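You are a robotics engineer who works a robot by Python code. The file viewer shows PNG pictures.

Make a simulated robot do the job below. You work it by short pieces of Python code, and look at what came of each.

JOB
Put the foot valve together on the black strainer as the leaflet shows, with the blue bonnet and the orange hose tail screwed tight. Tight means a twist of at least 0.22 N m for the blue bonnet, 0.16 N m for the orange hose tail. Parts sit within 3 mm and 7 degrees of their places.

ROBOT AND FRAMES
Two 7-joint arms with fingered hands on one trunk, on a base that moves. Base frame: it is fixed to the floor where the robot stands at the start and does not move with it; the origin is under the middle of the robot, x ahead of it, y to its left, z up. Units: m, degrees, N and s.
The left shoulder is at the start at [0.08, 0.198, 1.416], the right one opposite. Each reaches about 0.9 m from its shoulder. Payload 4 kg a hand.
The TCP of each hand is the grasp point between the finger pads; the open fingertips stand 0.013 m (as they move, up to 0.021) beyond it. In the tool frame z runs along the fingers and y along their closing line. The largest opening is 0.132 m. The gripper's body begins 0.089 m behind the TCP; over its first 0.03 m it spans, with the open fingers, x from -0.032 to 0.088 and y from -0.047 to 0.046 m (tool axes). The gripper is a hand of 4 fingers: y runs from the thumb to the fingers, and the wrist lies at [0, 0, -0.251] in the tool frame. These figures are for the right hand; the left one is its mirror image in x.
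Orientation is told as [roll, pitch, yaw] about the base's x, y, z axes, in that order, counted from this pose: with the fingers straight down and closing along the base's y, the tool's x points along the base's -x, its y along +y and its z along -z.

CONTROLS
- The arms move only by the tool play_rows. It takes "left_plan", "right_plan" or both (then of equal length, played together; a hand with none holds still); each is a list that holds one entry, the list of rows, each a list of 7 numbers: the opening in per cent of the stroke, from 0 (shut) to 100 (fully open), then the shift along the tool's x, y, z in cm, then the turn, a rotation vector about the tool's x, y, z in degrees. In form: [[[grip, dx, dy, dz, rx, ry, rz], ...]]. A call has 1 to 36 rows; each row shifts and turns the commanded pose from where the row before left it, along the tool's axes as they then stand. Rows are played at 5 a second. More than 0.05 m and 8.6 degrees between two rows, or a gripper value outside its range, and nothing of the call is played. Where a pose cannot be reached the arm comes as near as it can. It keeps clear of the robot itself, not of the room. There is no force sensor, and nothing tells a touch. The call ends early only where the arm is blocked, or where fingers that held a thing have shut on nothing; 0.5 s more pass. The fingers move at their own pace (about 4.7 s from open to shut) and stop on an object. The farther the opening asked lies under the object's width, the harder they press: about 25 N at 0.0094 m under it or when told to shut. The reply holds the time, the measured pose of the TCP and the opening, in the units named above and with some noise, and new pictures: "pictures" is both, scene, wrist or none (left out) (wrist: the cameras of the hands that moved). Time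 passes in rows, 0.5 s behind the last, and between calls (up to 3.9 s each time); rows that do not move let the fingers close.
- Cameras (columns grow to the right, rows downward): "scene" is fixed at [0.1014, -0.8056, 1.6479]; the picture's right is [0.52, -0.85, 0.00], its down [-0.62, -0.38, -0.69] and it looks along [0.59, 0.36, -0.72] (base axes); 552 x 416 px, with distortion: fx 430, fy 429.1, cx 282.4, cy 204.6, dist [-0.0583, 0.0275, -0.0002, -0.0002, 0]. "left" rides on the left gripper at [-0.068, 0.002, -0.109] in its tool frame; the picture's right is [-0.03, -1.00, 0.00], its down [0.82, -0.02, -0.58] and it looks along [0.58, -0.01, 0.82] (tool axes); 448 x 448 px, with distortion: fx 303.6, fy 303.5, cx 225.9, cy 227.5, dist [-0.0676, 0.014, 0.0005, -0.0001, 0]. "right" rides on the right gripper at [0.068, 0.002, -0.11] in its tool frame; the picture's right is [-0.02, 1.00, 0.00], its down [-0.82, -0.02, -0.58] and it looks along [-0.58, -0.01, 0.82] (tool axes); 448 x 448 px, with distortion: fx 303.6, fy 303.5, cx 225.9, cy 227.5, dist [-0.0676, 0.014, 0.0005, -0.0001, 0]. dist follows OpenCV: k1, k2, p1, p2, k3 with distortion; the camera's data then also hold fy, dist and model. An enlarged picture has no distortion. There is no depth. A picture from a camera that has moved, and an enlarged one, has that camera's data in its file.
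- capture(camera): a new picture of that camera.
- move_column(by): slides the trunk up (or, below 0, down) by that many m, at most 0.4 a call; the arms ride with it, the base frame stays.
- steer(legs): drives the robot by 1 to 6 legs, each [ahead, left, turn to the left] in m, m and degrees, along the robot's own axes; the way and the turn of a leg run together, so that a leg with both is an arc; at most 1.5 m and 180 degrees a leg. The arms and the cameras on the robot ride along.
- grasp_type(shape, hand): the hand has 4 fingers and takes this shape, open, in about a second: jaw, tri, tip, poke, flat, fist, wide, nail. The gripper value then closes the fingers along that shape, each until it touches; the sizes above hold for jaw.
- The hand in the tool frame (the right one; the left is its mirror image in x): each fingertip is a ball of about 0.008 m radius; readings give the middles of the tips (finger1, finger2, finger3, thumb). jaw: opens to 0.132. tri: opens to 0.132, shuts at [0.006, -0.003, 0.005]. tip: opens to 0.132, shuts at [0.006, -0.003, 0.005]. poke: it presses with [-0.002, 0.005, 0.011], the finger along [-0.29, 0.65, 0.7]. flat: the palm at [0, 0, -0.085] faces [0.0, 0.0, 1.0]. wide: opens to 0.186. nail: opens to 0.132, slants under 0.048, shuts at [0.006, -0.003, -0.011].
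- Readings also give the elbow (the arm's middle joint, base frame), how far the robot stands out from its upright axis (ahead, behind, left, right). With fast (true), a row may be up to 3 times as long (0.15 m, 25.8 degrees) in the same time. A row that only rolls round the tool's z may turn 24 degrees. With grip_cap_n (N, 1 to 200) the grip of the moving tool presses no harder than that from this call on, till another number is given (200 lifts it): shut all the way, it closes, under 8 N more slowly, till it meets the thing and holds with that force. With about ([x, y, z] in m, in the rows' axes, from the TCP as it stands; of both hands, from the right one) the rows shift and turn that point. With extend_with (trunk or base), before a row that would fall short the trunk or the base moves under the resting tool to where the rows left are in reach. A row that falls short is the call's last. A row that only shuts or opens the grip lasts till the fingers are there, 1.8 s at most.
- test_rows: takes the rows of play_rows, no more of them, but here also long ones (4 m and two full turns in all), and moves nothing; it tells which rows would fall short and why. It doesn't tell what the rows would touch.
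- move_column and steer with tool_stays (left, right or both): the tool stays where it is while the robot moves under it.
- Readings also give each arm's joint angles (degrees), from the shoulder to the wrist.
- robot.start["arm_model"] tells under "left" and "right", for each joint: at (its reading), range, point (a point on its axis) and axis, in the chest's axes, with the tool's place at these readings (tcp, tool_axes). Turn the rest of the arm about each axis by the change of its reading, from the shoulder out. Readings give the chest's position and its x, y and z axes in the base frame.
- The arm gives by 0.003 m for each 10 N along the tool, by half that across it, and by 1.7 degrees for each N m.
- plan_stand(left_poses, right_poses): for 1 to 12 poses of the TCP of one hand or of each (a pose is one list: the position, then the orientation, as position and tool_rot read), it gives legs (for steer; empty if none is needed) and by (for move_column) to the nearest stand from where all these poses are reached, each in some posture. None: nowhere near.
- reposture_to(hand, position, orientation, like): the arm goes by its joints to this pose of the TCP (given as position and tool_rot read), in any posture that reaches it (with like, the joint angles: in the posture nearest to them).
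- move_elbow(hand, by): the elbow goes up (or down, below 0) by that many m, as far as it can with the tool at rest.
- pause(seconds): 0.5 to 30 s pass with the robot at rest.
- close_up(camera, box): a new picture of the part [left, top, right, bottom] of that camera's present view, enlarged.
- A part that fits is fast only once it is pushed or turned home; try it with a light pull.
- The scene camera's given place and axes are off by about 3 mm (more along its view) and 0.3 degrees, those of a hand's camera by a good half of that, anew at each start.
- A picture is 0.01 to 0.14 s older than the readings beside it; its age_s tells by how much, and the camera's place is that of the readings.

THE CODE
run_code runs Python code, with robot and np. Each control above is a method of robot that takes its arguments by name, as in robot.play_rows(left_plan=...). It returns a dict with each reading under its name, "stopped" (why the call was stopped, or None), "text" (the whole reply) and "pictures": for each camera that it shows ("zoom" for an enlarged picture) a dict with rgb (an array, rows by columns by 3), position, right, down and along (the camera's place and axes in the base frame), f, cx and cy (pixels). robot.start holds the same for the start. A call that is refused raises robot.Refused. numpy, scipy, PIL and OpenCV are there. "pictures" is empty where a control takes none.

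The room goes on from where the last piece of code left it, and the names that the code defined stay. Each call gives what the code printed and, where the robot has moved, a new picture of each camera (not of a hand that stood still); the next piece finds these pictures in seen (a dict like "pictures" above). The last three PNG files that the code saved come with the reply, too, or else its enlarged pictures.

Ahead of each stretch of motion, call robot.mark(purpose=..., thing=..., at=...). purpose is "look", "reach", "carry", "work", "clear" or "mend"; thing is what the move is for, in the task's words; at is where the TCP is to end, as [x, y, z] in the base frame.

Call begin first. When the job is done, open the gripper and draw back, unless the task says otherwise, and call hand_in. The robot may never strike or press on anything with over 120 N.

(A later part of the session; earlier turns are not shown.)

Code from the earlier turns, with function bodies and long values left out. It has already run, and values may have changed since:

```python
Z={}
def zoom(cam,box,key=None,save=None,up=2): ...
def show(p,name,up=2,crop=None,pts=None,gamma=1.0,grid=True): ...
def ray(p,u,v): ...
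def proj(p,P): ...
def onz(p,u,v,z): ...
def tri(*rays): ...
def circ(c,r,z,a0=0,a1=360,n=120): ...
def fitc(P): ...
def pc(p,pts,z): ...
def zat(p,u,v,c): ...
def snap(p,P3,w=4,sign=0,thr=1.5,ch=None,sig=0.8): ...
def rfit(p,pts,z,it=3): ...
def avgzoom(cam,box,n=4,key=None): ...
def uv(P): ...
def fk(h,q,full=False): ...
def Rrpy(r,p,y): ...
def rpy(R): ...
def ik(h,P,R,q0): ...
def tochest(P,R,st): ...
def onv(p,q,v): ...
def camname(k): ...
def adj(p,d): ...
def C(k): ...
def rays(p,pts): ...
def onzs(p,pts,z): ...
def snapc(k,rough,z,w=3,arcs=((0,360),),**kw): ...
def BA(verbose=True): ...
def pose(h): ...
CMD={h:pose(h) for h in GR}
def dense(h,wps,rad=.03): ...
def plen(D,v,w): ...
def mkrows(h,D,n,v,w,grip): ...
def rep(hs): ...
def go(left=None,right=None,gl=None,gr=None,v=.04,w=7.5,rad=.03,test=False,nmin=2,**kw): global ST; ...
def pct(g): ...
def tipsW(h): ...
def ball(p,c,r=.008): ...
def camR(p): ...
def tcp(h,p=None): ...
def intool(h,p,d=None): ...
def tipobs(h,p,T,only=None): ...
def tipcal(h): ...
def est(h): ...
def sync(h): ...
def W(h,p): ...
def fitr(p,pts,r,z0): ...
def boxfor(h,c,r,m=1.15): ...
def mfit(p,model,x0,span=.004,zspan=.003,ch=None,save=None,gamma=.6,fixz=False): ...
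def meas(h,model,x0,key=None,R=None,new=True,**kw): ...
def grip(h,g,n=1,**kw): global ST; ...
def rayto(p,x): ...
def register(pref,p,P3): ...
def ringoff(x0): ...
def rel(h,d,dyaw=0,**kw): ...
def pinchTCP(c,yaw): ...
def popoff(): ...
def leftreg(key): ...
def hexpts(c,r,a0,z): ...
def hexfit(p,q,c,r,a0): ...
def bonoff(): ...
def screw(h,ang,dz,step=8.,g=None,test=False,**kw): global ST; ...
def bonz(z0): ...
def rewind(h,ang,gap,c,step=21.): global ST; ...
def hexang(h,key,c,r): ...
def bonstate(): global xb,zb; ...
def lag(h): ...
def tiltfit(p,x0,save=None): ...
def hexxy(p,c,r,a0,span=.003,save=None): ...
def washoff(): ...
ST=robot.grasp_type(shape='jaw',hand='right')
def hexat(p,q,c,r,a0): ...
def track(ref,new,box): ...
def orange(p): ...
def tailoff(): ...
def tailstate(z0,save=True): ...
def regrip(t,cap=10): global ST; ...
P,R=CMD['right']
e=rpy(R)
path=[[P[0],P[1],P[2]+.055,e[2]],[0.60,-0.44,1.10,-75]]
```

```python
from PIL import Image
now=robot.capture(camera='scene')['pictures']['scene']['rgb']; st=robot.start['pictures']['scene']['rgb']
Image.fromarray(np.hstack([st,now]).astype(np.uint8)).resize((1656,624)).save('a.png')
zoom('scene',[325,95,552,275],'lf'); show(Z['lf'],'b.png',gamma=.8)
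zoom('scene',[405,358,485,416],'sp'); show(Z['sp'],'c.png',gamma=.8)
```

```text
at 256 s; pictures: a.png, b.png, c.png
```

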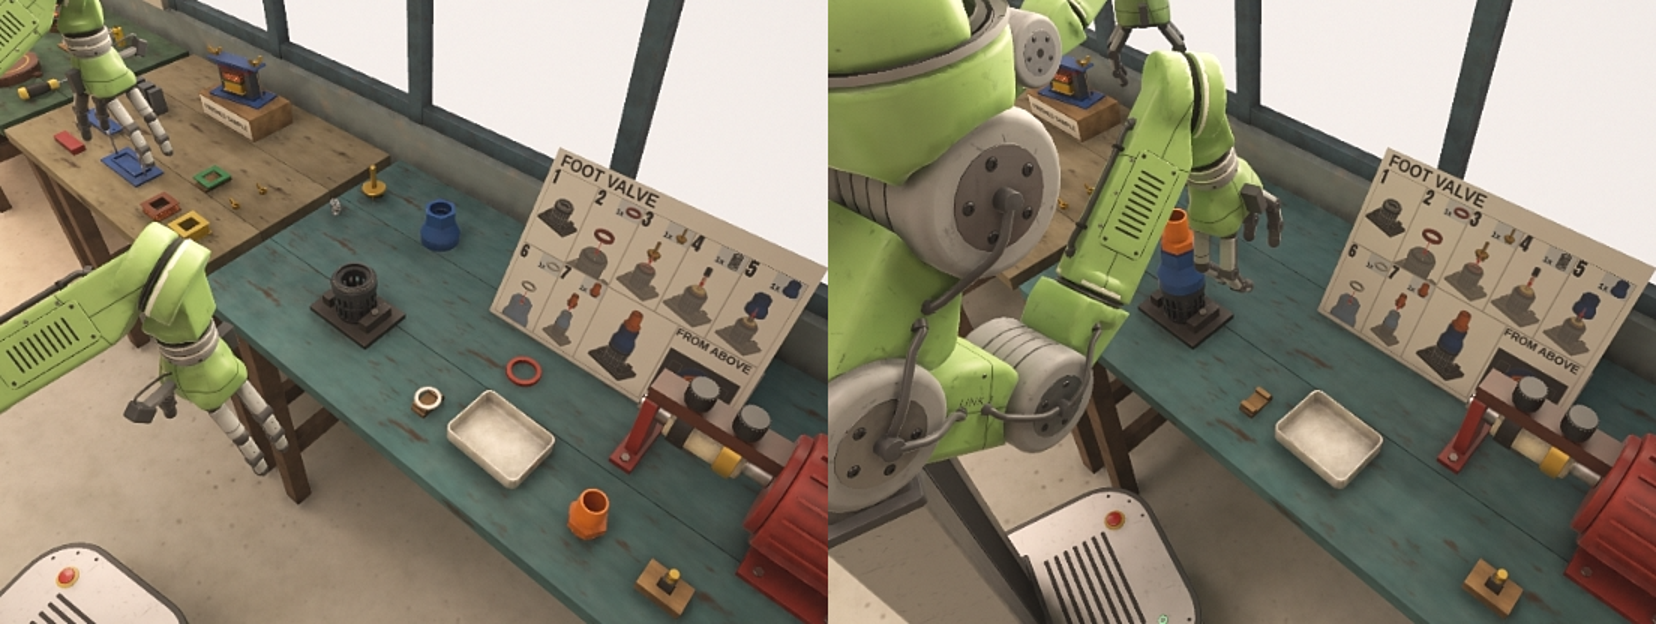

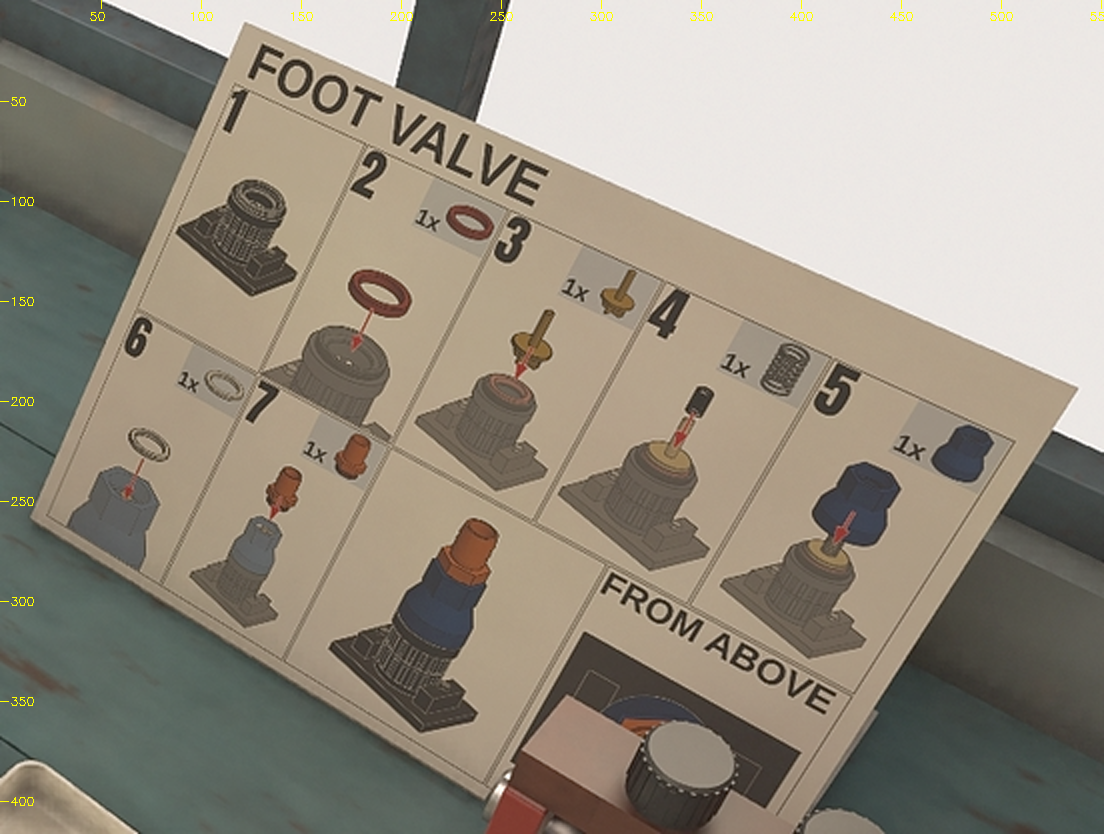

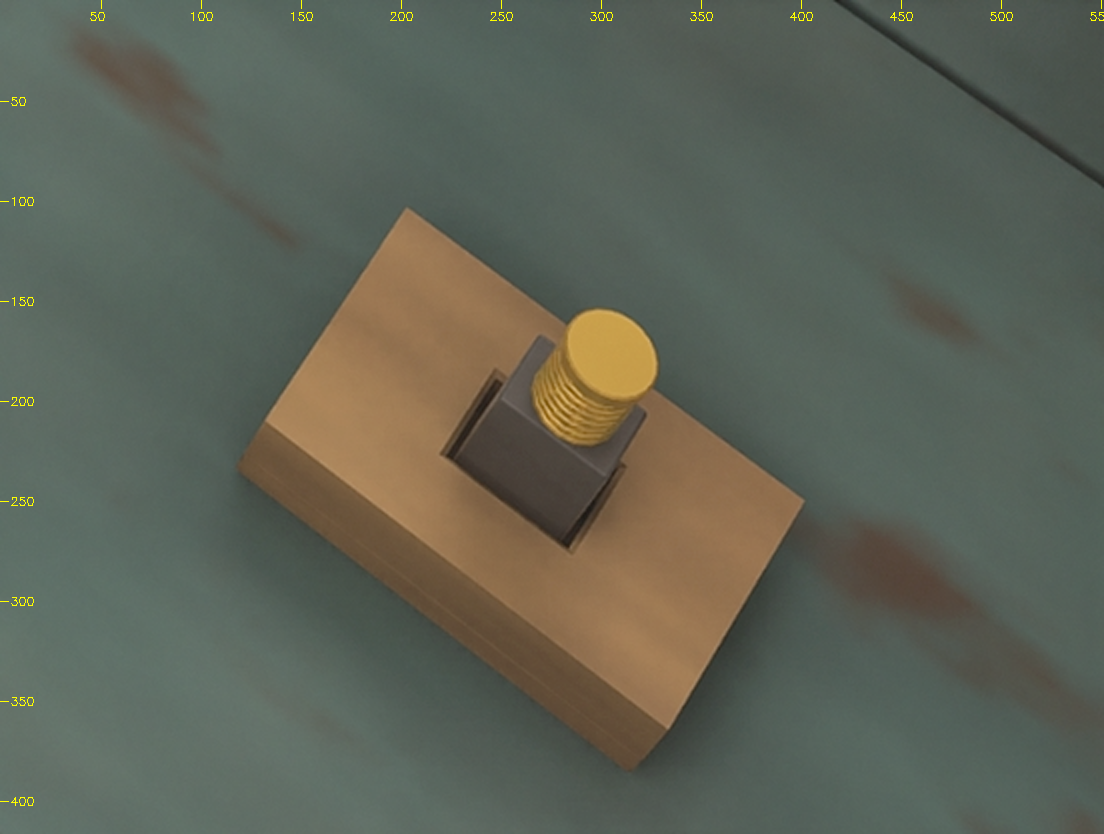

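Request:
hand_in()

```text
Handed in.
```

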